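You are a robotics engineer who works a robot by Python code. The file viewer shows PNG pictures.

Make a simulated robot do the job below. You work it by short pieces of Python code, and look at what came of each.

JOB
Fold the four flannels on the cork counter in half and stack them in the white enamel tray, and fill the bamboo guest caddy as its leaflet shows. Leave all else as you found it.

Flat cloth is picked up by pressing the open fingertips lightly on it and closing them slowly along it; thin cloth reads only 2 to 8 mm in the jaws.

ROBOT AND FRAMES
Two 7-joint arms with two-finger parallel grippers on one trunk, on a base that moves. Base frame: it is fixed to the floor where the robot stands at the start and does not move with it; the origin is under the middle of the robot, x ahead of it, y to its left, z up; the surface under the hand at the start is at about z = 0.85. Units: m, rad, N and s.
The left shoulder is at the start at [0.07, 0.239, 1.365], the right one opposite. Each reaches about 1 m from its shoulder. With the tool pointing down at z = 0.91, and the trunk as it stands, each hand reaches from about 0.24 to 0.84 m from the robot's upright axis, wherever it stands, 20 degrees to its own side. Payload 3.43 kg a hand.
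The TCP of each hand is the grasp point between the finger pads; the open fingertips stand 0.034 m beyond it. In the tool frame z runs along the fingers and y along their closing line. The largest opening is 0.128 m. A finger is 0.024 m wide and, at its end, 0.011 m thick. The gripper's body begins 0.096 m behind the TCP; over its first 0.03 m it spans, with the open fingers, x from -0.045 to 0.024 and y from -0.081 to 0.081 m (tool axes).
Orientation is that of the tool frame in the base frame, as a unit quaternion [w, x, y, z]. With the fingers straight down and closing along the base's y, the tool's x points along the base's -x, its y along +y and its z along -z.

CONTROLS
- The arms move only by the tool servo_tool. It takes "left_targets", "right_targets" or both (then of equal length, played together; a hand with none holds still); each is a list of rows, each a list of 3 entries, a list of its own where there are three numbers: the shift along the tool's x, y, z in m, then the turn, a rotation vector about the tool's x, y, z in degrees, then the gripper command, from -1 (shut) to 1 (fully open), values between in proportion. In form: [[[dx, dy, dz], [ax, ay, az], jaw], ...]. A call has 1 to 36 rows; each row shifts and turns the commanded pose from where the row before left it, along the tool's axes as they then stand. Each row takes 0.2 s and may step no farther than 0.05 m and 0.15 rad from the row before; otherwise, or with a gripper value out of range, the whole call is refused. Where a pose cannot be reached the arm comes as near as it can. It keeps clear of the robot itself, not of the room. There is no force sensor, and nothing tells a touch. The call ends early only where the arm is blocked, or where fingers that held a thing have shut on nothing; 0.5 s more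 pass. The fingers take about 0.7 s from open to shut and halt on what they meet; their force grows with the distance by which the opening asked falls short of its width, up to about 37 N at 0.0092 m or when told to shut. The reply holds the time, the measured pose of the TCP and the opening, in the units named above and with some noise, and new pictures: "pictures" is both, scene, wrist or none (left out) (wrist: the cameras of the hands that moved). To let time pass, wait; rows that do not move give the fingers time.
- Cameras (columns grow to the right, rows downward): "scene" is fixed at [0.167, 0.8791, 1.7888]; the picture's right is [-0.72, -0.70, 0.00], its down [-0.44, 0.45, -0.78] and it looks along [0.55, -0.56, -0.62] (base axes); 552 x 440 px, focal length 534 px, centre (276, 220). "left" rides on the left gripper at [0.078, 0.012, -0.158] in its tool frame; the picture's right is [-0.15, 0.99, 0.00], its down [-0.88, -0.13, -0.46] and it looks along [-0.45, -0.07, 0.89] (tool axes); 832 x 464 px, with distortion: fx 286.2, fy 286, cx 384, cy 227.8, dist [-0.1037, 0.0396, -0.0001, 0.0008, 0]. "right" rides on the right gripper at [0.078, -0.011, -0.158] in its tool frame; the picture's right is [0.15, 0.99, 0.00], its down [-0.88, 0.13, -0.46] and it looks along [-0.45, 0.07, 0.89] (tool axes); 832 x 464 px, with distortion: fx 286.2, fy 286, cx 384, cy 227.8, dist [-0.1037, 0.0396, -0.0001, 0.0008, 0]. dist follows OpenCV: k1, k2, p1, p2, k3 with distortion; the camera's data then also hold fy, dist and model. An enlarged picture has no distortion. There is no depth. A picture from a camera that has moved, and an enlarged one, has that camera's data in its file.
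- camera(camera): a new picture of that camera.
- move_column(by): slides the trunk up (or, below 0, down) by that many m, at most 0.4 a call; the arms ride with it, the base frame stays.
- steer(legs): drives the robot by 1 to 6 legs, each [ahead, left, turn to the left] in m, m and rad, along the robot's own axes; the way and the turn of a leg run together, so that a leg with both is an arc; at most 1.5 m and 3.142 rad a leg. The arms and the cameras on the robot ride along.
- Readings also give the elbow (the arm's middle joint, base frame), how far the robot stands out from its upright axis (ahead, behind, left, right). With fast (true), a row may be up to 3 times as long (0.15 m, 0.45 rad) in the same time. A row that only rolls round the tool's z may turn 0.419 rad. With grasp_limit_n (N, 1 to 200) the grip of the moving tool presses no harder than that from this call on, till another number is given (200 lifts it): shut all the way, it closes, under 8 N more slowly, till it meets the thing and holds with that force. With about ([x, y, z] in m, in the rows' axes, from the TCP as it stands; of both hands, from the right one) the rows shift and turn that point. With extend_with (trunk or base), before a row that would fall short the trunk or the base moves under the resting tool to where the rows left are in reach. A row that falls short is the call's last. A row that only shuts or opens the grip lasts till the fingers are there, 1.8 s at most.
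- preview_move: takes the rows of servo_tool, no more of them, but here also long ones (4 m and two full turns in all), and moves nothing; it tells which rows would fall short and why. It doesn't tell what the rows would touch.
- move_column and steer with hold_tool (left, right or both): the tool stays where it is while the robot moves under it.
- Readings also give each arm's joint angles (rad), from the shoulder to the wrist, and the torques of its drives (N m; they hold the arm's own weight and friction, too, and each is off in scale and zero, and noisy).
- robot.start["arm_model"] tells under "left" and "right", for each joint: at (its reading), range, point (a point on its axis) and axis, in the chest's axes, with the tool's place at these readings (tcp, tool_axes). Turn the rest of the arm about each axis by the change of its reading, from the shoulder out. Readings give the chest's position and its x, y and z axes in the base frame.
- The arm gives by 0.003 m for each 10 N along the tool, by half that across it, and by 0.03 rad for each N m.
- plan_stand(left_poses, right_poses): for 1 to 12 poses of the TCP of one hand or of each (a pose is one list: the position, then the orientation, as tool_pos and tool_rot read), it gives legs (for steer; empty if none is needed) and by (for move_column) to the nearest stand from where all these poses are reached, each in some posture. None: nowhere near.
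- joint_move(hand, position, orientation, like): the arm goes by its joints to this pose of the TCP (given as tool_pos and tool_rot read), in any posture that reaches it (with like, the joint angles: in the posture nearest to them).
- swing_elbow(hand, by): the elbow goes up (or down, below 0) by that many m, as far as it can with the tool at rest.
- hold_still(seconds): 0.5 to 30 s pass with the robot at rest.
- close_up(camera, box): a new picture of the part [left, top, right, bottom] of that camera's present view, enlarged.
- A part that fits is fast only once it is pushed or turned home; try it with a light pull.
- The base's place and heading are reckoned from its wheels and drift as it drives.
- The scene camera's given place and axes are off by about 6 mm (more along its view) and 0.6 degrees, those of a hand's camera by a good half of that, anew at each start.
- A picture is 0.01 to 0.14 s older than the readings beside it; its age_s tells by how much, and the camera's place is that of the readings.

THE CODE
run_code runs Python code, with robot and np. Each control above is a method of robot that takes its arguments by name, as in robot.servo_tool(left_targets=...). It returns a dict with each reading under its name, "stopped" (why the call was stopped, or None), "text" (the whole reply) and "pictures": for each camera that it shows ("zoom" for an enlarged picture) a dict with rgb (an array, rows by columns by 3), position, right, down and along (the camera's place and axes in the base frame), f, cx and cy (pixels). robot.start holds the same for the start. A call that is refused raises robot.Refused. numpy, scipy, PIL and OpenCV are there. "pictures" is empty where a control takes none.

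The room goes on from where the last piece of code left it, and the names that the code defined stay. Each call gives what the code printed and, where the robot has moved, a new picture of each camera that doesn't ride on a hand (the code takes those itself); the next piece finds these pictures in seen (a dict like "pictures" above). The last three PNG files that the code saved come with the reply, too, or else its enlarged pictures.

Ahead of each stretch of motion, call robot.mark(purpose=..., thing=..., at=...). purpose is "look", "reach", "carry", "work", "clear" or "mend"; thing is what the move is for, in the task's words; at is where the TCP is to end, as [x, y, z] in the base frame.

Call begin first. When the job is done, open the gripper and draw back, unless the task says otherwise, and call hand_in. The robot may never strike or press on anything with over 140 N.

Request:
begin()

```text
The code runs in /workdir/runs/start0.
time_s: 0.0
left_tool_pos: [0.3782, 0.5063, 1.3703]
left_tool_rot: [0.0, -0.001, 1.0, 0.0]
left_width: 0.1282
left_joint angles: [0.227, 2.129, 0.01, 2.016, 2.169, -1.559, 0.38]
left_joint torques: [6.07, 19.63, 10.88, -8.44, -0.21, -0.16, 0.08]
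left_elbow: [0.051, 0.603, 1.594]
right_tool_pos: [0.5163, 0.0797, 1.3862]
right_tool_rot: [0.0, 0.0, 1.0, 0.0]
right_width: 0.1282
right_joint angles: [2.044, 0.101, -1.492, 1.525, -1.103, 1.707, -1.667]
right_joint torques: [35.24, 3.88, 5.37, -3.34, 0.1, -0.12, -0.35]
right_elbow: [0.451, -0.251, 1.563]
trunk travel left (down, up): [-0.845, 0.095]
robot x, y, heading: [0.001, -0.0036, -0.003]
stands out: [0.56, 0.3, 0.69, 0.31]
chest position: [0.0041, 0.0028, 1.3648]
chest axes: [[1.0, 0.0, -0.003], [0.0, 1.0, -0.0021], [0.003, 0.0021, 1.0]]
at 0 s; pictures: scene
```

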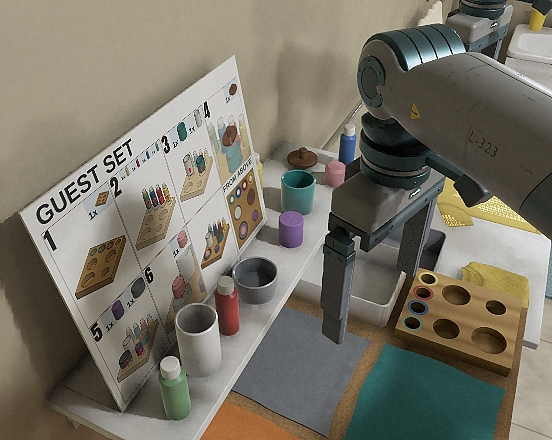

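```python
from PIL import Image
import cv2, json
def save(p,name,scale=1):
    im=Image.fromarray(np.asarray(p['rgb']).astype('uint8'))
    if scale!=1: im=im.resize((int(im.width*scale),int(im.height*scale)),Image.LANCZOS)
    im.save(name)
print(robot.start.keys())
P0={}
for c in ['scene','left','right']:
    r=robot.camera(camera=c); P0[c]=r['pictures'][c]
    print({k:v for k,v in P0[c].items() if k!='rgb'})
save(P0['scene'],'s.png',2);save(P0['left'],'l.png',1.5);save(P0['right'],'r.png',1.5)
print(robot.start['arm_model'])
```

```text
dict_keys(['stopped', 'text', 'time_s', 'left_tool_pos', 'left_tool_rot', 'left_width', 'left_joint angles', 'left_joint torques', 'left_elbow', 'right_tool_pos', 'right_tool_rot', 'right_width', 'right_joint angles', 'right_joint torques', 'right_elbow', 'trunk travel left (down, up)', 'robot x, y, heading', 'stands out', 'chest position', 'chest axes', 'pictures', 'arm_model'])
{'position': array([0.167 , 0.8791, 1.7888]), 'right': array([-0.7163, -0.6977,  0.    ]), 'down': array([-0.4356,  0.4472, -0.7812]), 'along': array([ 0.5451, -0.5596, -0.6243]), 'f': 534.1, 'cx': 276.0, 'cy': 220.0, 'age_s': 0.022}
{'position': array([0.3011, 0.5183, 1.5287]), 'right': array([1.459e-01, 9.893e-01, 2.000e-04]), 'down': array([ 0.8799, -0.1299,  0.4571]), 'along': array([ 0.4523, -0.0665, -0.8894]), 'f': 286.2, 'cx': 384.0, 'cy': 227.8, 'fy': 286.0, 'dist': array([-1.037e-01,  3.960e-02, -1.000e-04,  8.000e-04,  0.000e+00]), 'model': 'radial', 'age_s': 0.022}
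{'position': array([0.4387, 0.0686, 1.5449]), 'right': array([-0.1456,  0.9894, -0.    ]), 'down': array([0.8802, 0.1294, 0.4567]), 'along': array([ 0.4518,  0.0665, -0.8896]), 'f': 286.2, 'cx': 384.0, 'cy': 227.8, 'fy': 286.0, 'dist': array([-1.037e-01,  3.960e-02, -1.000e-04,  8.000e-04,  0.000e+00]), 'model': 'radial', 'age_s': 0.031}
{'left': {'at': [0.22777, 2.12843, 0.01082, 2.01533, 2.17032, -1.55875, 0.38031], 'range': [[-1.15192, 2.96706], [-0.40143, 2.56563], [-2.56563, 2.56563], [0.03491, 2.51327], [-2.86234, 2.86234], [-2.00713, 2.00713], [-3.00197, 3.00197]], 'point': [[0.0659, 0.1605, 0.0009], [0.0659, 0.2366, 0.0011], [0.0503, 0.3455, 0.0675], [0.0457, 0.5994, 0.2303], [0.1559, 0.5845, 0.248], [0.3685, 0.4998, 0.2462], [0.3688, 0.5, 0.1912]], 'axis': [[0.0, -1.0, -0.0021], [0.9735, -0.0005, 0.2287], [0.1211, -0.8474, -0.5169], [0.2045, 0.5309, -0.8224], [-0.929, 0.37, 0.0078], [-0.3701, -0.929, -0.0057], [-0.006, -0.0037, 1.0]], 'slides': [False, False, False, False, False, False, False], 'tcp': [0.3699, 0.5007, 0.0102], 'tool_axes': [[-1.0, -0.0012, -0.006], [-0.0012, 1.0, 0.0037], [0.006, 0.0037, -1.0]]}, 'right': {'at': [2.04465, 0.1021, -1.49173, 1.52542, -1.1034, 1.70623, -1.66627], 'range': [[-1.15192, 2.96706], [-0.40143, 2.56563], [-2.56563, 2.56563], [0.03491, 2.51327], [-2.86234, 2.86234], [-2.00713, 2.00713], [-3.00197, 3.00197]], 'point': [[0.0659, -0.1661, 0.0002], [0.0659, -0.2423, 0.0001], [0.1795, -0.2555, 0.0587], [0.4463, -0.254, 0.1995], [0.4851, -0.1526, 0.2292], [0.5067, 0.073, 0.2611], [0.5069, 0.0732, 0.2061]], 'axis': [[0.0, -1.0, -0.0021], [0.459, 0.0018, -0.8884], [0.8838, -0.1029, 0.4564], [-0.4647, -0.0804, 0.8818], [0.094, 0.9858, 0.1395], [-0.9954, 0.0956, -0.005], [0.0054, 0.0041, -1.0]], 'slides': [False, False, False, False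, False, False, False], 'tcp': [0.5079, 0.074, 0.0251], 'tool_axes': [[-1.0, 0.0002, -0.0054], [0.0002, 1.0, 0.0041], [0.0054, 0.0041, -1.0]]}}
at 0 s; pictures: s.png, l.png, r.png
```

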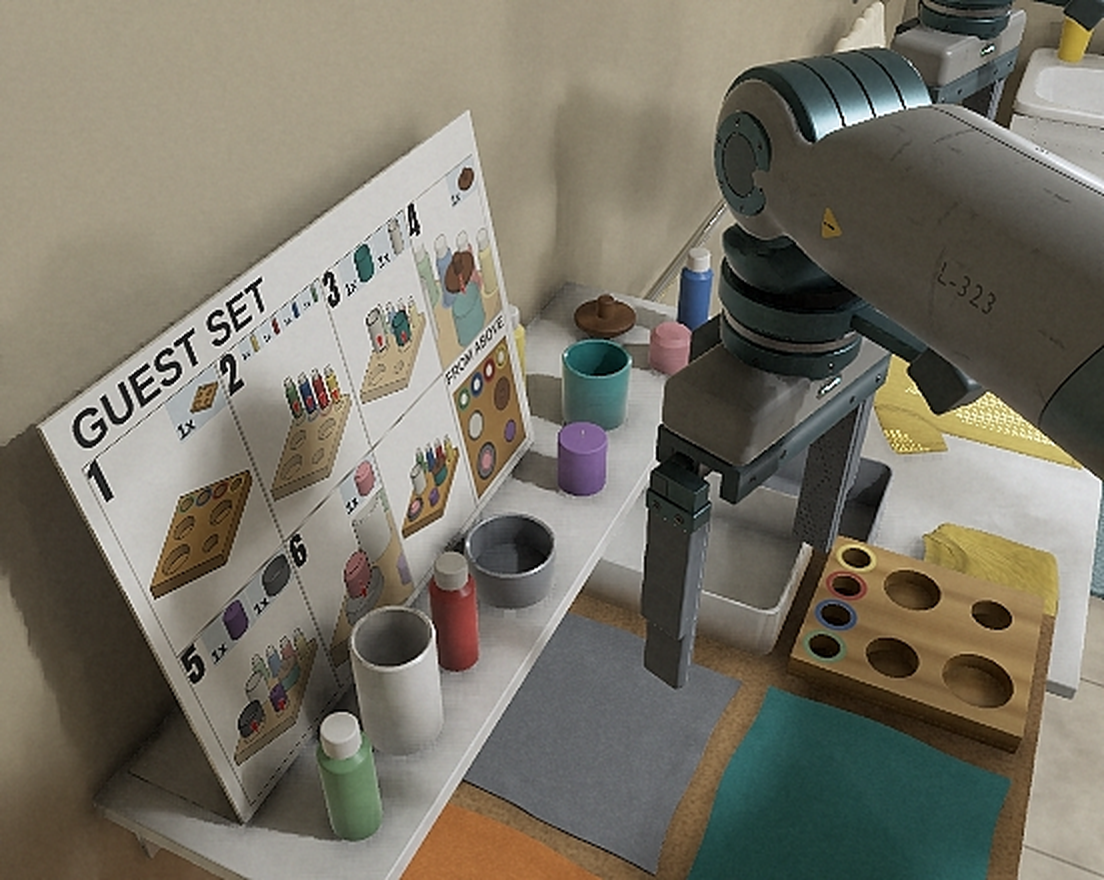

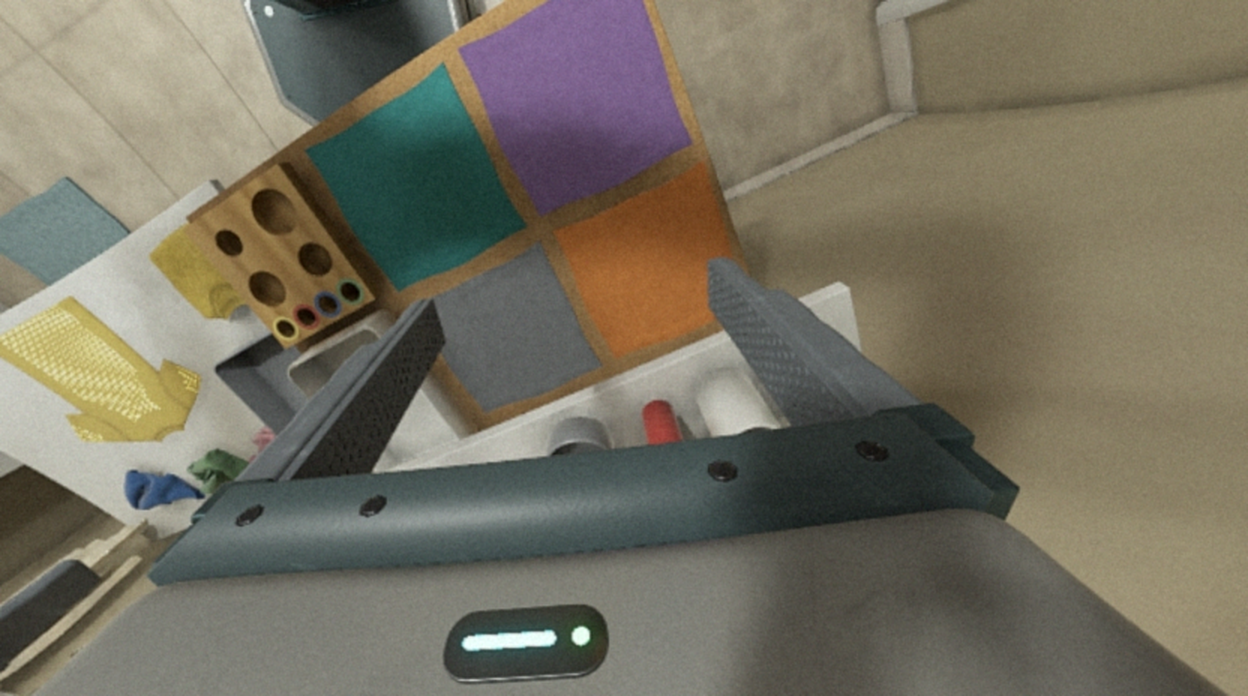

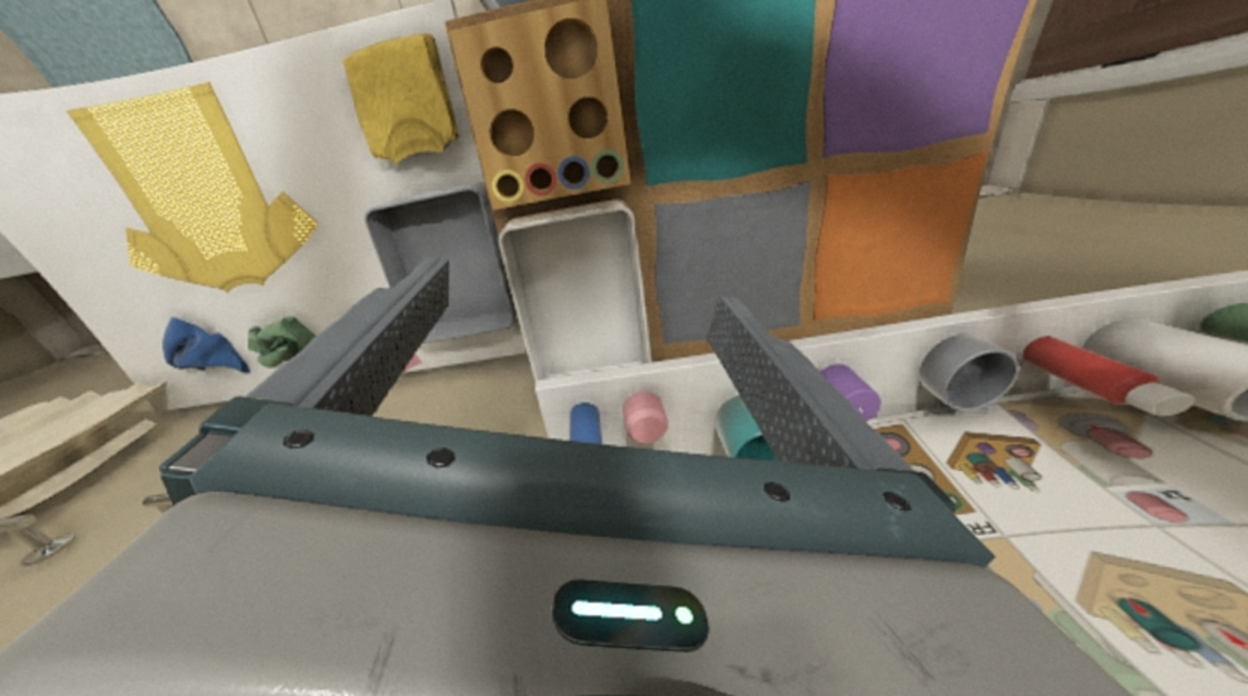

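```python
Z={}
def zoom(cam,box,name=None):
    r=robot.close_up(camera=cam,box=[int(b) for b in box]); p=r['pictures']['zoom']
    if name: save(p,name)
    return p
Z['a']=zoom('scene',[30,130,190,310],'a.png')
Z['b']=zoom('scene',[150,60,290,240],'b.png')
Z['c']=zoom('scene',[70,230,230,410],'c.png')
print({k:(v if k!='rgb' else v.shape) for k,v in Z['a'].items()})
```

```text
{'position': array([0.167 , 0.8791, 1.7888]), 'right': array([-0.7163, -0.6977,  0.    ]), 'down': array([-0.4356,  0.4472, -0.7812]), 'along': array([ 0.5451, -0.5596, -0.6243]), 'f': 1305.5, 'cx': 674.7, 'cy': 220.0, 'age_s': 0.022, 'rgb': (440, 552, 3)}
at 0 s; pictures: a.png, b.png, c.png
```

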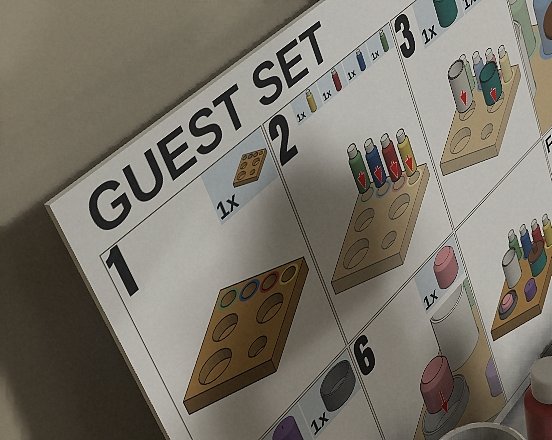

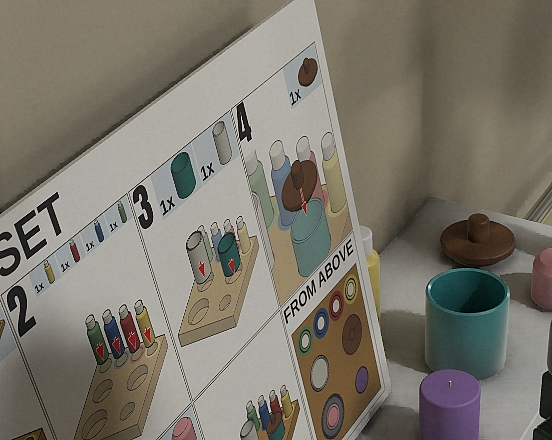

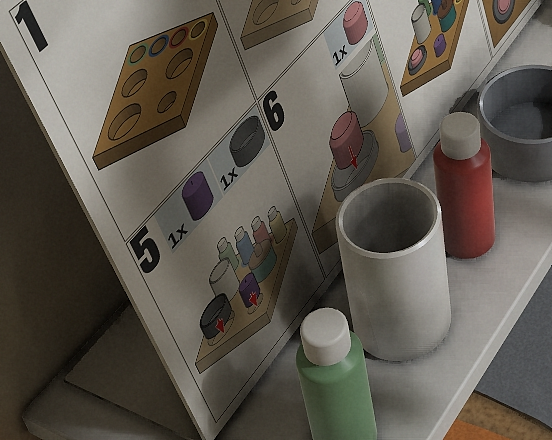

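```python
def mosaic(cam,box,S=5):
    # returns picture dict of scaled undistorted region
    base=robot.camera(camera=cam)['pictures'][cam]
    H,W=base['rgb'].shape[:2]
    tw,th=W/S,H/S
    l,t,r,b=box
    out=np.zeros((int((b-t)*S),int((r-l)*S),3),np.uint8)
    F=base['f']*S; CX=(base['cx']-l)*S; CY=(base['cy']-t)*S
    for y in np.arange(t,b,th*0.9):
        for x in np.arange(l,r,tw*0.9):
            x0=min(x,W-tw);y0=min(y,H-th)
            p=zoom(cam,[x0,y0,x0+tw,y0+th])
            k=F/p['f']
            M=np.array([[k,0,CX-k*p['cx']],[0,k,CY-k*p['cy']]])
            w=cv2.warpAffine(p['rgb'],M,(out.shape[1],out.shape[0]),flags=cv2.INTER_LINEAR)
            m=cv2.warpAffine(np.ones(p['rgb'].shape[:2],np.float32),M,(out.shape[1],out.shape[0]))>0.99
            out[m]=w[m]
    d=dict(p); d.update(rgb=out,f=F,cx=CX,cy=CY); return d
MS=mosaic('scene',[0,0,552,440],5)
src=np.float32([[19,214],[234,56],[267,222],[122,411]])*5
dst=np.float32([[0,0],[1600,0],[1600,1100],[0,1100]])
Hm=cv2.getPerspectiveTransform(src,dst)
Image.fromarray(cv2.warpPerspective(MS['rgb'],Hm,(1600,1100),flags=cv2.INTER_CUBIC)).save('leaf.png')
Image.fromarray(MS['rgb'][550:2200,700:1950]).save('shelf.png')
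```

```text
at 0 s; pictures: leaf.png, shelf.png
```

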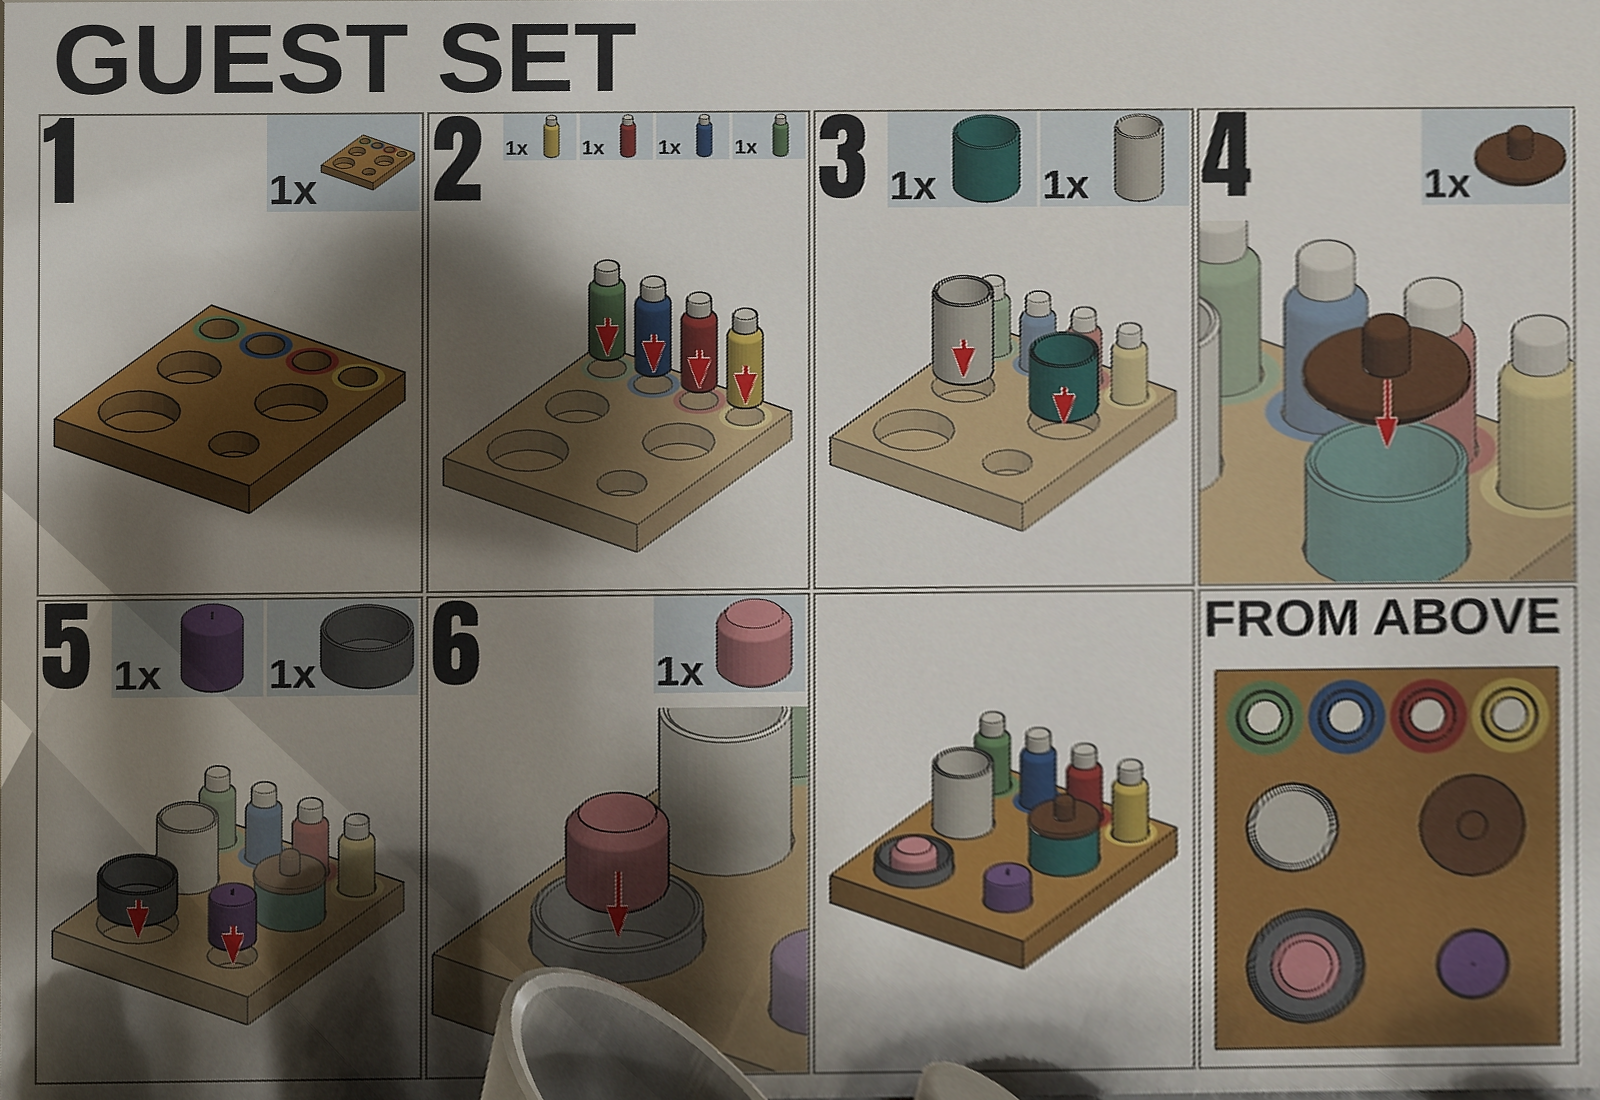

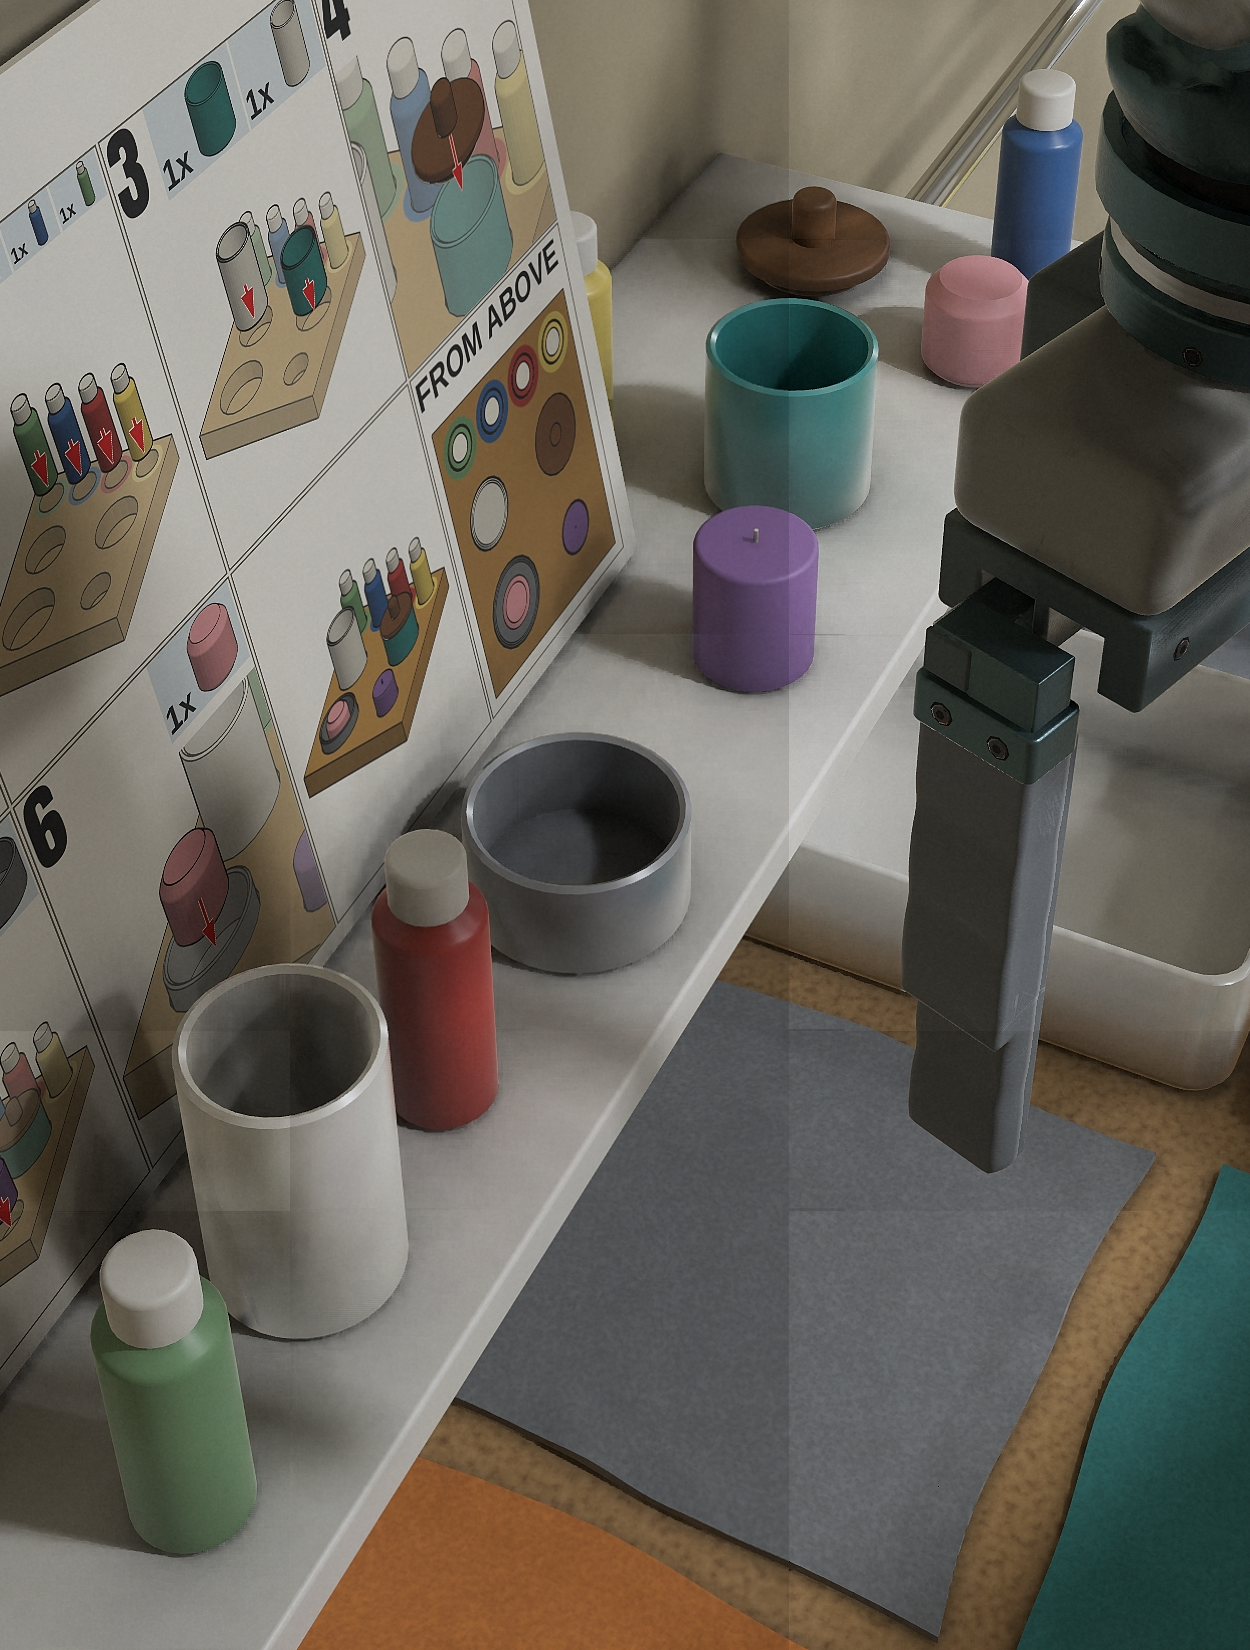

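```python
def mosaic2(cam,S=3,box=None):
    base=robot.camera(camera=cam)['pictures'][cam]
    H,W=base['rgb'].shape[:2]
    tw,th=W/S,H/S
    if box is None: box=[0,0,W,H]
    l,t,r,b=box
    tiles=[]
    for y in np.arange(t,b-th*0.2,th*0.8):
        for x in np.arange(l,r-tw*0.2,tw*0.8):
            x0=min(x,W-tw);y0=min(y,H-th)
            tiles.append(zoom(cam,[x0,y0,x0+tw,y0+th]))
    F=base['f']*S
    xs=[];ys=[]
    for p in tiles:
        k=F/p['f'];h,w=p['rgb'].shape[:2]
        xs+=[-k*p['cx'],k*(w-p['cx'])];ys+=[-k*p['cy'],k*(h-p['cy'])]
    CX=-min(xs);CY=-min(ys)
    out=np.zeros((int(max(ys)+CY),int(max(xs)+CX),3),np.uint8)
    for p in tiles:
        k=F/p['f']
        M=np.array([[k,0,CX-k*p['cx']],[0,k,CY-k*p['cy']]])
        w=cv2.warpAffine(p['rgb'],M,(out.shape[1],out.shape[0]),flags=cv2.INTER_LINEAR)
        m=cv2.warpAffine(np.ones(p['rgb'].shape[:2],np.float32),M,(out.shape[1],out.shape[0]))>0.99
        out[m]=w[m]
    d=dict(p); d.update(rgb=out,f=F,cx=CX,cy=CY); return d
print({k:v for k,v in zoom('right',[0,0,277,154]).items() if k!='rgb'})
ML=mosaic2('left',3);MR=mosaic2('right',3)
print(ML['rgb'].shape,ML['cx'],ML['cy'],MR['rgb'].shape,MR['cx'],MR['cy'])
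Image.fromarray(ML['rgb'][0:1100,300:1700]).save('l.png')
Image.fromarray(MR['rgb'][0:1100,800:2300]).save('r.png')
```

```text
{'position': array([0.4387, 0.0686, 1.5449]), 'right': array([-0.1456,  0.9894, -0.    ]), 'down': array([0.8802, 0.1294, 0.4567]), 'along': array([ 0.4518,  0.0665, -0.8896]), 'f': 782.0, 'cx': 1116.8, 'cy': 667.0, 'age_s': 0.031}
(1494, 2633, 3) 1229.5576710034782 732.735411567693 (1494, 2633, 3) 1229.5576710034782 732.735411567693
at 0 s; pictures: l.png, r.png
```

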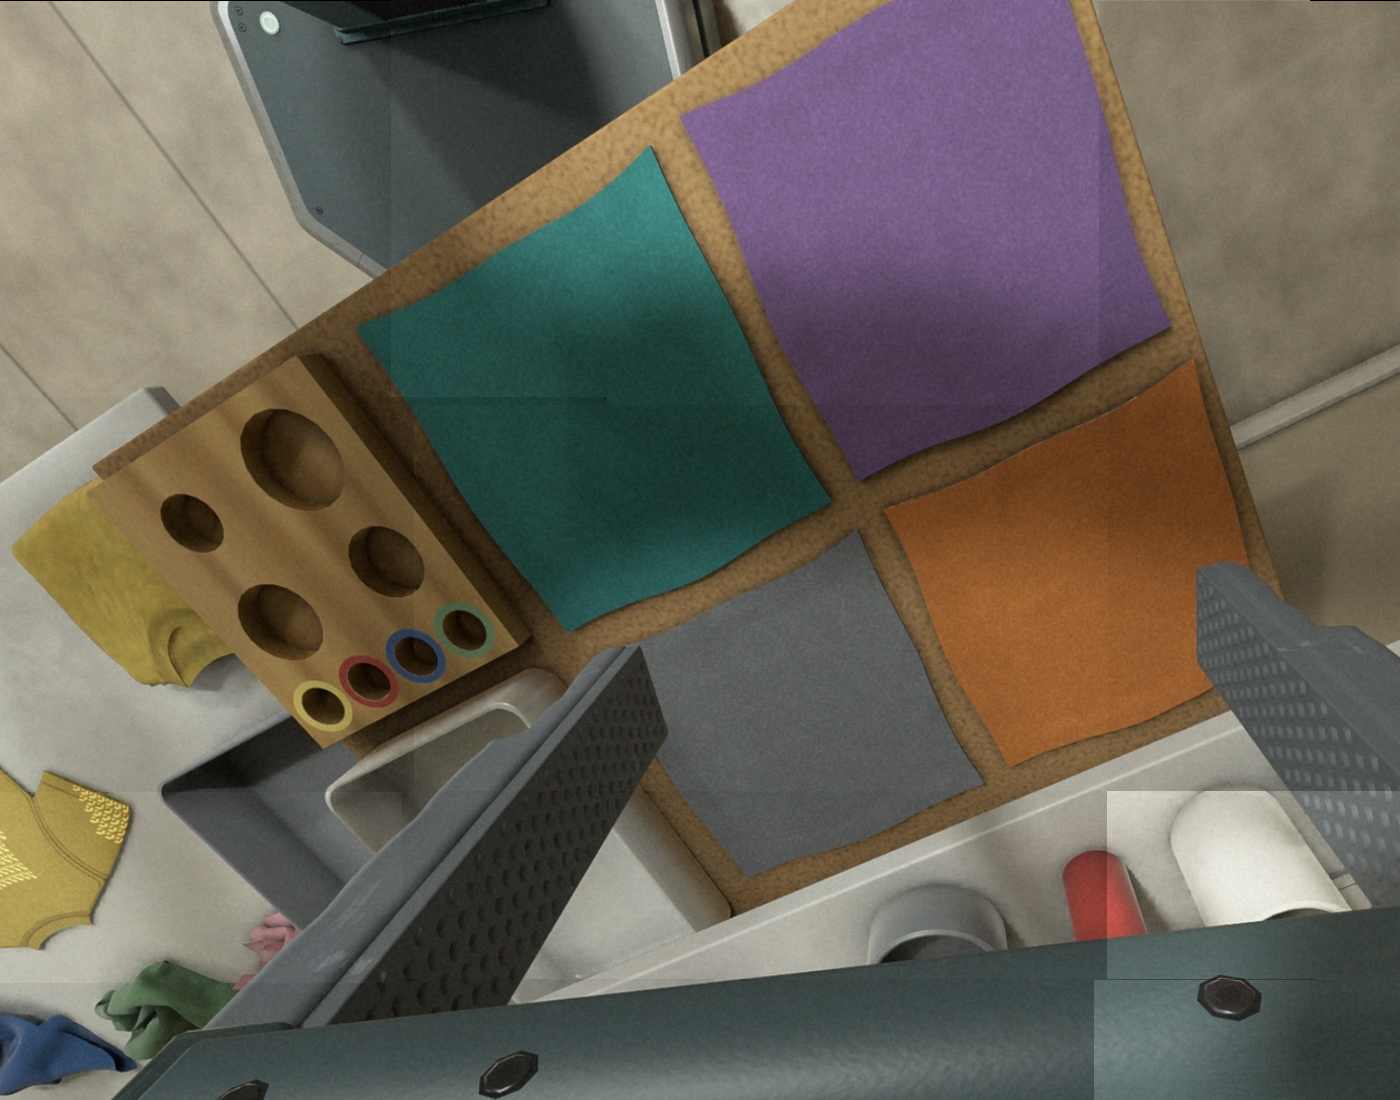

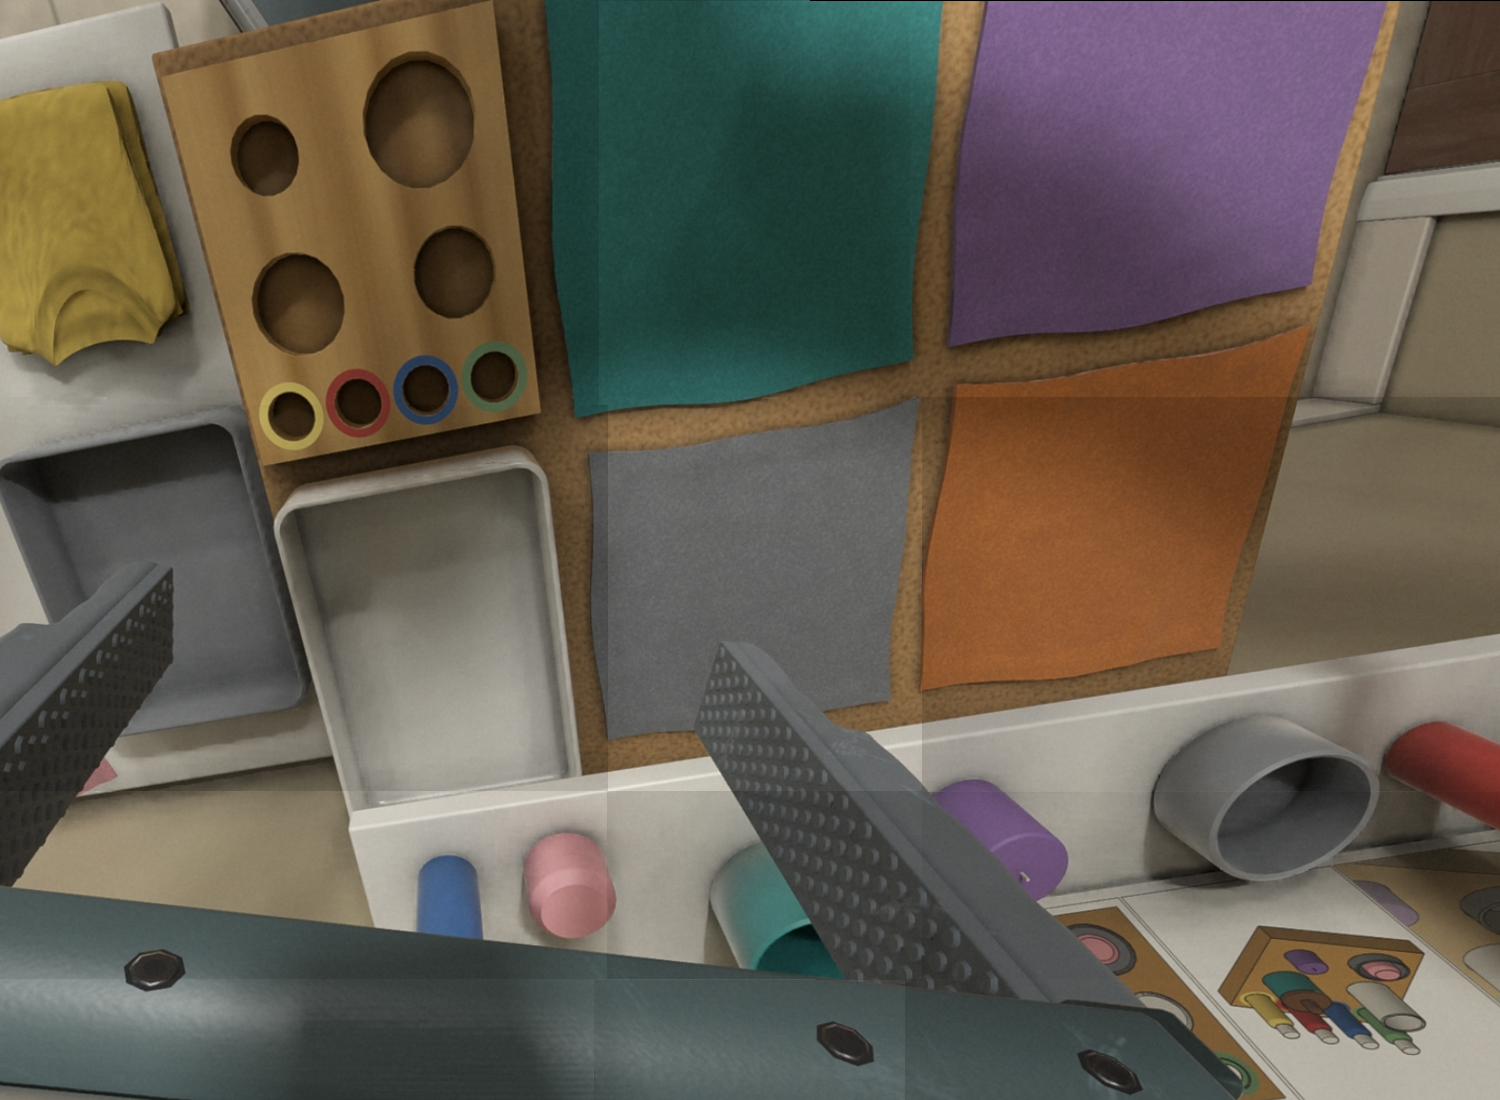

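```python
def ray(p,u,v):
    if 'dist' in p:
        K=np.array([[p['f'],0,p['cx']],[0,p['fy'],p['cy']],[0,0,1]])
        x,y=cv2.undistortPointsIter(np.array([[[u,v]]],float),K,np.array(p['dist']),None,None,(3,50,1e-9))[0,0]
    else: x,y=(u-p['cx'])/p['f'],(v-p['cy'])/p['f']
    d=np.array(p['along'])+x*np.array(p['right'])+y*np.array(p['down'])
    return np.array(p['position']),d/np.linalg.norm(d)
def onz(p,u,v,z):
    o,d=ray(p,u,v); return o+d*(z-o[2])/d[2]
def proj(p,X):
    X=np.atleast_2d(X)-p['position']
    x=X@p['right']/(X@p['along']);y=X@p['down']/(X@p['along'])
    if 'dist' in p:
        k1,k2,p1,p2,k3=p['dist'];r2=x*x+y*y;f=1+k1*r2+k2*r2*r2
        x,y=x*f+2*p1*x*y+p2*(r2+2*x*x),y*f+p1*(r2+2*y*y)+2*p2*x*y
    return np.c_[x*p['f']+p['cx'],y*p.get('fy',p['f'])+p['cy']]
def tri(obs):
    A=np.zeros((3,3));b=np.zeros(3);rs=[ray(*o) for o in obs]
    for o,d in rs:
        M=np.eye(3)-np.outer(d,d);A+=M;b+=M@o
    X=np.linalg.solve(A,b)
    return X,[round(float(np.linalg.norm(np.cross(X-o,d))),4) for o,d in rs]
np.set_printoptions(precision=4,suppress=True,linewidth=150)
L=lambda u,v:(ML,u+300,v);R_=lambda u,v:(MR,u+800,v);S_=lambda u,v:(MS,u+700,v+550)
pts={'teal_FR':[L(568,632),R_(576,416),S_(1223,1165)],'teal_FL':[L(832,499),R_(912,359)],'pur_FR':[L(863,481),R_(950,346)],'pur_FL':[L(1171,325),R_(1310,285)],
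'or_NR':[L(886,508),R_(957,384)],'or_NL':[L(1193,359),R_(1309,326)],'or_FR':[L(1009,767),R_(922,690)],'gr_NL':[L(859,529),R_(919,397),S_(940,1637)],'gr_FL':[L(985,783),R_(889,700)],'gr_FR':[L(751,877),R_(608,738)],'gr_NR':[R_(589,452),S_(1157,1154)],
'hy':[L(323,706),R_(291,416)],'hr':[L(369,681),R_(358,403)],'hb':[L(416,656),R_(426,389)],'hg':[L(464,630),R_(494,376)],
'hteal':[L(280,622),R_(298,303)],'hwhite':[L(387,561),R_(454,272)],'hcandle':[L(192,523),R_(265,155)],'hdish':[L(292,459),R_(419,119)],
'wick':[R_(1024,877),S_(756,533)],'soaptop':[R_(573,908),S_(978,277)],'dishtop':[R_(1294,815),S_(578,813)],'shelfcorner':[L(514,1000),R_(352,826)],
'cork_NR':[L(93,466),R_(153,55)],'caddyFR':[L(323,750),R_(265,465)],'caddyFL':[L(516,645),R_(530,414)]}
for k,o in pts.items(): print(k,*tri(o),*( [tri(o[:2])[0]] if len(o)>2 else []))
Image.fromarray(MS['rgb'][1100:2200,1700:2760]).save('s.png')
Image.fromarray(MR['rgb'][500:1494,1700:2633]).save('r.png')
```

```text
teal_FR [0.5064 0.1897 0.8641] [0.0028, 0.0019, 0.0047] [0.504  0.189  0.8647]
teal_FL [0.4303 0.4239 0.8617] [0.0001, 0.0001]
pur_FR [0.4194 0.4492 0.86  ] [0.0013, 0.0013]
pur_FL [0.3453 0.6824 0.8625] [0.0014, 0.0014]
or_NR [0.4423 0.4635 0.8623] [0.0005, 0.0005]
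or_NL [0.3695 0.6974 0.8629] [0.0014, 0.0014]
or_FR [0.6793 0.5332 0.87  ] [0.0005, 0.0005]
gr_NL [0.4568 0.4403 0.8619] [0.001, 0.0024, 0.0034] [0.4552 0.4399 0.8615]
gr_FL [0.6935 0.5103 0.8677] [0.0007, 0.0007]
gr_FR [0.7664 0.278  0.8647] [0.0002, 0.0002]
gr_NR [0.5315 0.2058 0.8644] [0.0032, 0.0032]
hy [ 0.5301 -0.019   0.8904] [0.0018, 0.0018]
hr [0.5146 0.0277 0.8897] [0.0017, 0.0017]
hb [0.4987 0.0748 0.8902] [0.0011, 0.0011]
hg [0.4834 0.1211 0.8898] [0.001, 0.001]
hteal [ 0.4568 -0.0198  0.8887] [0.0016, 0.0016]
hwhite [0.423  0.0828 0.8864] [0.0014, 0.0014]
hcandle [ 0.3748 -0.0475  0.8873] [0.0021, 0.0021]
hdish [0.342  0.0475 0.8862] [0.0016, 0.0016]
wick [0.6313 0.3629 1.238 ] [0.0037, 0.0037]
soaptop [0.6891 0.1739 1.2242] [0.0047, 0.0047]
dishtop [0.5919 0.4837 1.2205] [0.0035, 0.0035]
shelfcorner [0.8253 0.06   0.9469] [0.0107, 0.0107]
cork_NR [ 0.3277 -0.1282  0.8537] [0.0027, 0.0027]
caddyFR [ 0.5668 -0.0348  0.8945] [0.0013, 0.0013]
caddyFL [0.5048 0.1522 0.8811] [0.0017, 0.0017]
at 0 s; pictures: s.png, r.png
```

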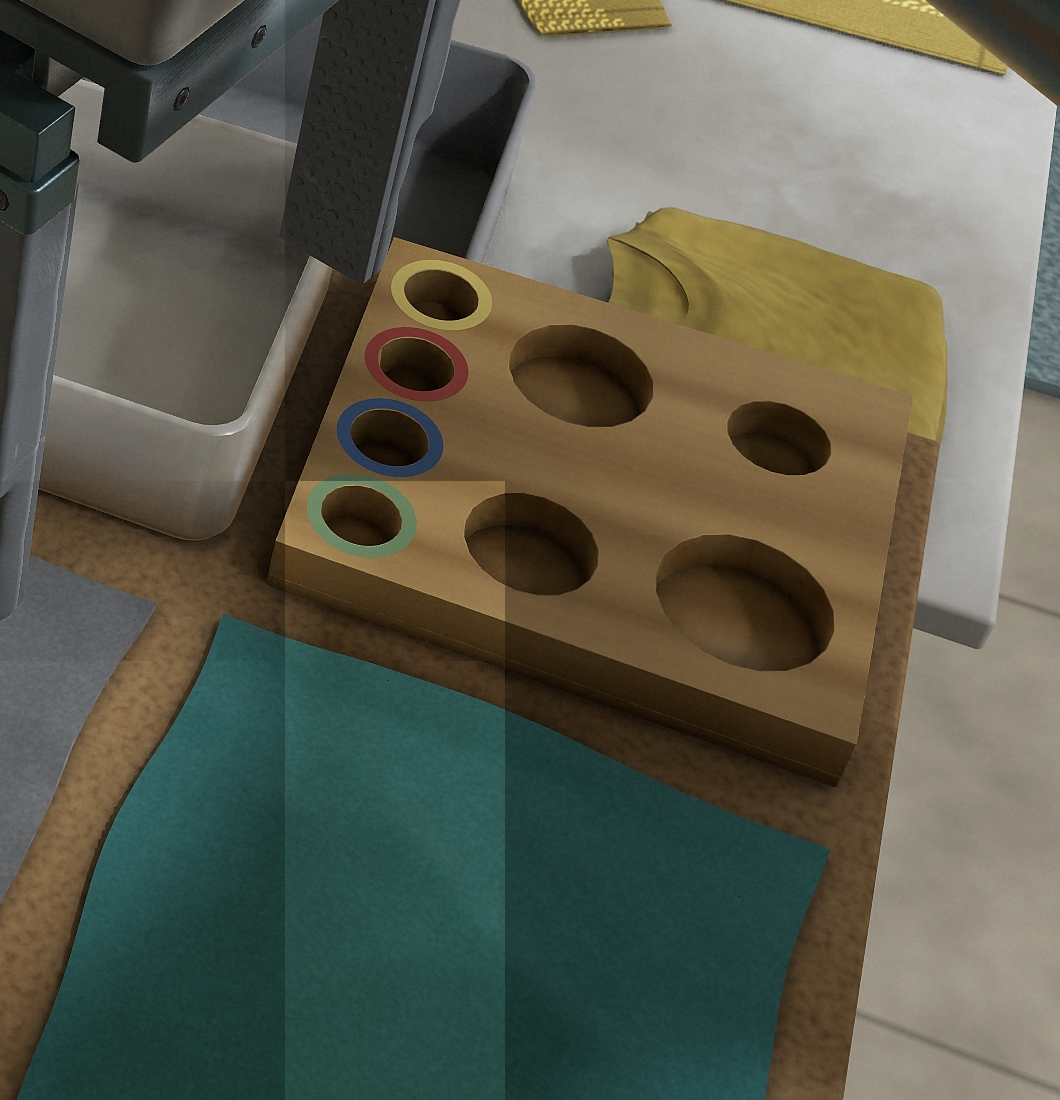

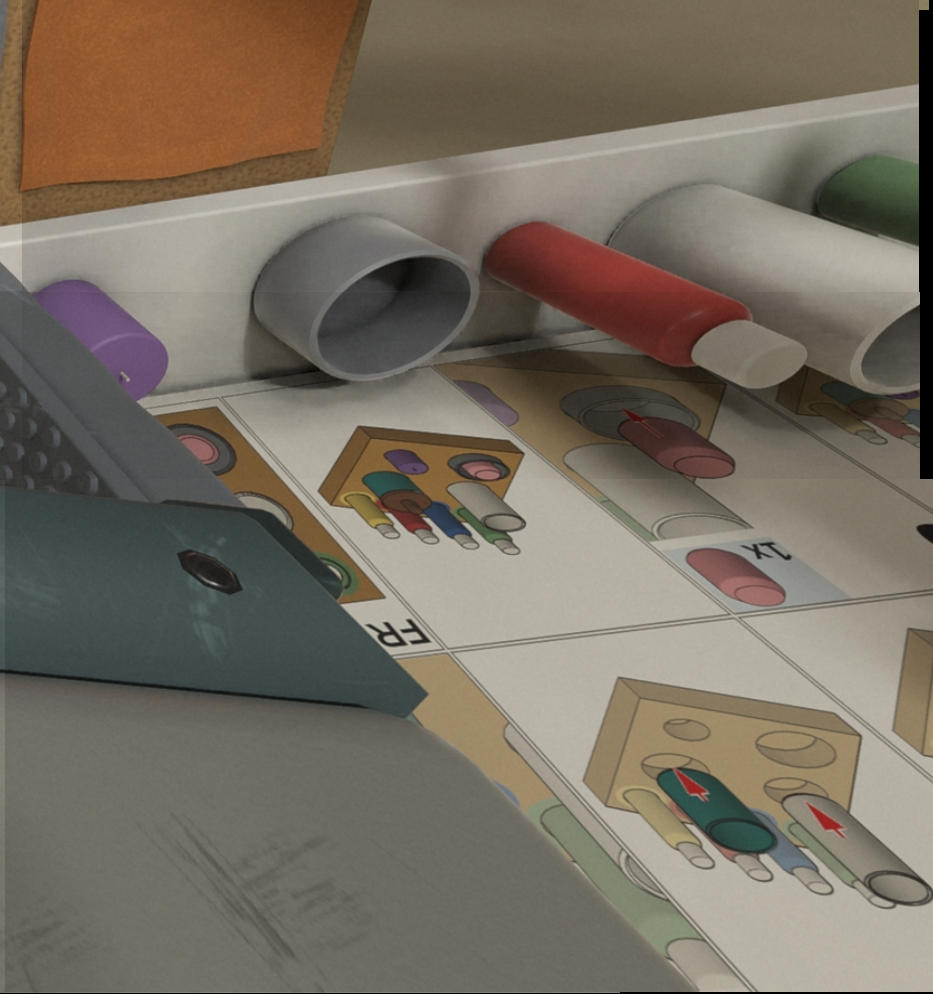

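```python
TH=np.radians(17.3)
EU=np.array([np.cos(TH),np.sin(TH),0]);EV=np.array([-np.sin(TH),np.cos(TH),0]);EZ=np.array([0,0,1.])
RC=np.c_[EU,EV,EZ]
def W(u,v=None,z=None):
    if v is None: return RC@np.array(u,float)
    return RC@np.array([u,v,z],float)
def C(X): return np.array(X)@RC
def ortho(p,z,u0,u1,v0,v1,res=0.001,grid=0.05):
    us=np.arange(u1,u0,-res);vs=np.arange(v1,v0,-res)
    U,V=np.meshgrid(us,vs,indexing='ij')
    X=np.c_[U.ravel(),V.ravel(),np.full(U.size,z)]@RC.T
    px=proj(p,X).astype(np.float32)
    px[((X-p['position'])@p['along'])<0.01]=-10
    im=cv2.remap(np.ascontiguousarray(p['rgb']),px[:,0].reshape(U.shape),px[:,1].reshape(U.shape),cv2.INTER_CUBIC)
    if grid:
        ov=im.copy()
        for u in np.arange(np.ceil(u0/grid)*grid,u1,grid):
            y=int(round((u1-u)/res));cv2.line(ov,(0,y),(im.shape[1],y),(255,255,0),1);cv2.putText(im,'%.2f'%u,(2,y-2),0,0.45,(255,0,0),1);cv2.putText(ov,'%.2f'%u,(2,y-2),0,0.45,(255,0,0),1)
        for v in np.arange(np.ceil(v0/grid)*grid,v1,grid):
            x=int(round((v1-v)/res));cv2.line(ov,(x,0),(x,im.shape[0]),(255,255,0),1);cv2.putText(im,'%.2f'%v,(x+2,12),0,0.45,(255,0,0),1);cv2.putText(ov,'%.2f'%v,(x+2,12),0,0.45,(255,0,0),1)
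        im=cv2.addWeighted(im,0.65,ov,0.35,0)
    return im
def sv(im,n): Image.fromarray(im).save(n)
sv(ortho(MR,0.86,0.2,0.95,-0.35,0.7),'a.png');sv(ortho(ML,0.86,0.2,0.95,-0.35,0.7),'b.png');sv(ortho(MS,1.18,0.5,0.95,-0.2,0.75),'c.png')
for k,o in pts.items(): print(k,C(tri(o)[0]))
Rb=lambda u,v:(MR,u+1700,v+500)
for k,o in {'redcap':[Rb(780,360),S_(424,853)],'leafcross':[Rb(447,652),S_(409,385)],'leafcross2':[Rb(738,616),S_(231,573)],'leafb':[Rb(222,398),S_(494,718)],'leafb2':[Rb(434,367),S_(337,922)]}.items():
    X,e=tri(o);print(k,C(X),e)
```

```text
teal_FR [0.5399 0.0305 0.8641]
teal_FL [0.5369 0.2768 0.8617]
pur_FR [0.534  0.3042 0.86  ]
pur_FL [0.5326 0.5489 0.8625]
or_NR [0.5601 0.311  0.8623]
or_NL [0.5602 0.556  0.8629]
or_FR [0.8071 0.307  0.87  ]
gr_NL [0.567  0.2846 0.8619]
gr_FL [0.8139 0.2809 0.8677]
gr_FR [0.8144 0.0375 0.8647]
gr_NR [0.5686 0.0384 0.8644]
hy [ 0.5005 -0.1758  0.8904]
hr [ 0.4995 -0.1265  0.8897]
hb [ 0.4984 -0.0769  0.8902]
hg [ 0.4975 -0.0281  0.8898]
hteal [ 0.4303 -0.1548  0.8887]
hwhite [ 0.4285 -0.0467  0.8864]
hcandle [ 0.3437 -0.1568  0.8873]
hdish [ 0.3406 -0.0564  0.8862]
wick [0.7107 0.1588 1.238 ]
soaptop [ 0.7097 -0.0389  1.2242]
dishtop [0.7089 0.2859 1.2205]
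shelfcorner [ 0.8058 -0.1881  0.9469]
cork_NR [ 0.2747 -0.2198  0.8537]
caddyFR [ 0.5308 -0.2018  0.8945]
caddyFL [ 0.5272 -0.0048  0.8811]
redcap [0.7056 0.3723 1.2806] [0.0049, 0.0049]
leafcross [0.79   0.2405 1.3245] [0.0027, 0.0027]
leafcross2 [0.7847 0.341  1.3257] [0.0034, 0.0034]
leafb [0.7667 0.2392 1.1976] [0.0034, 0.0034]
leafb2 [0.7631 0.3394 1.1975] [0.0034, 0.0034]
at 0 s; pictures: a.png, b.png, c.png
```

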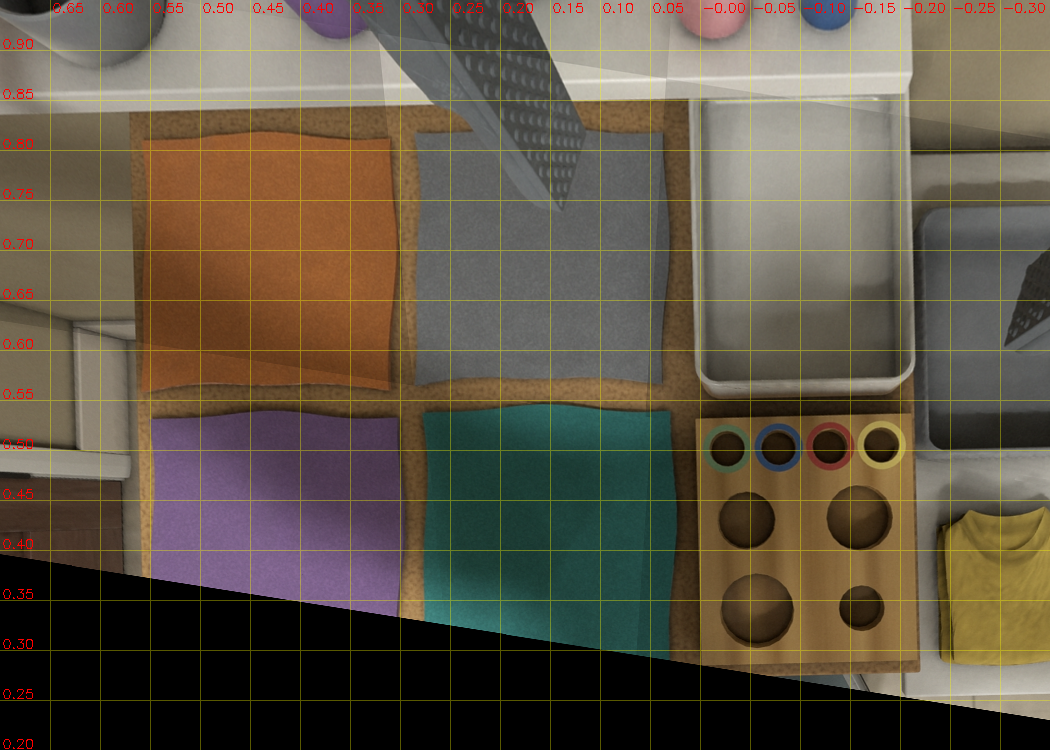

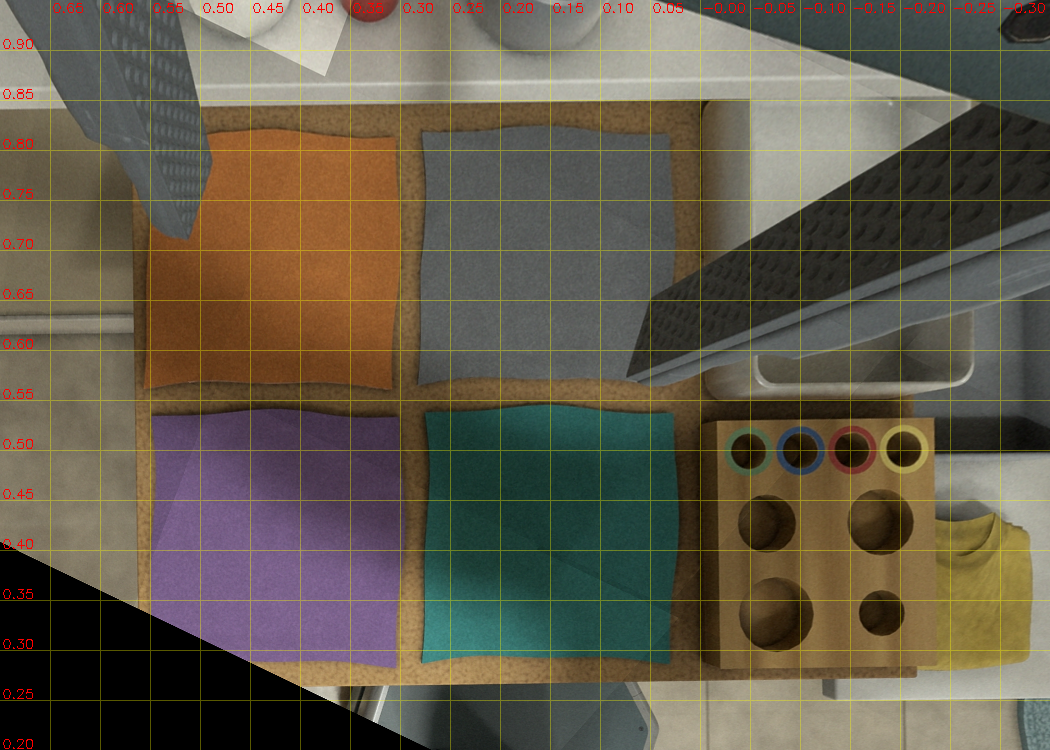

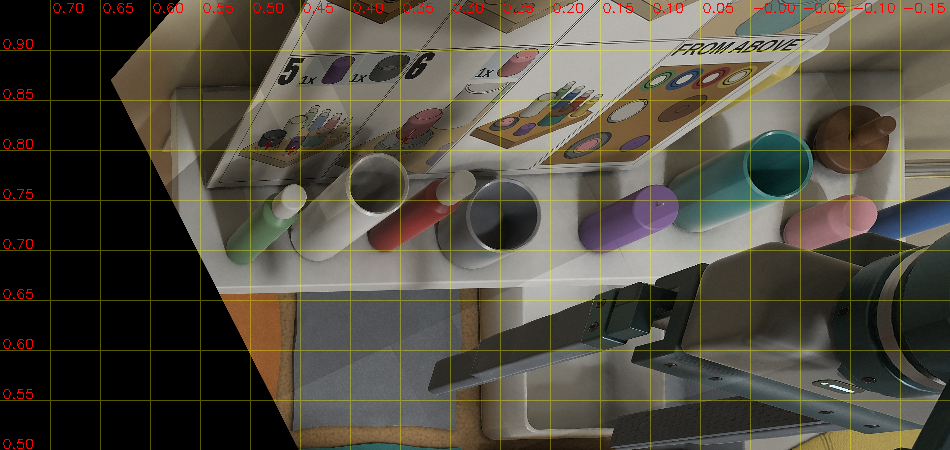

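```python
TH=np.radians(18.1)
EU=np.array([np.cos(TH),np.sin(TH),0]);EV=np.array([-np.sin(TH),np.cos(TH),0]);RC=np.c_[EU,EV,EZ]
sv(np.hstack([ortho(p,0.935,0.5,0.9,-0.26,0.06,res=0.0006) for p in (ML,MR,MS)]),'a.png')
sv(MS['rgb'][0:1800,1500:2760][::1,::1],'b.png')
sv(MS['rgb'][1700:2200,100:1100],'c.png')
for s in ('left','right'):
    print(s,proj(MS,robot.start[s+'_tool_pos'])-[1500,0],proj(MS,np.array(robot.start[s+'_tool_pos'])+[0,0,0.236])-[1500,0], (np.array(robot.start[s+'_tool_pos'])+[0,0,0.236]-MS['position'])@MS['along'],MS['f'])
```

```text
left [[ 376.7471 1411.4019]] [[543.966  391.3351]] 0.4376787499999999 2670.5
right [[803.7297 513.8847]] [[ 987.2099 -266.287 ]] 0.7417560499999999 2670.5
at 0 s; pictures: a.png, b.png, c.png
```

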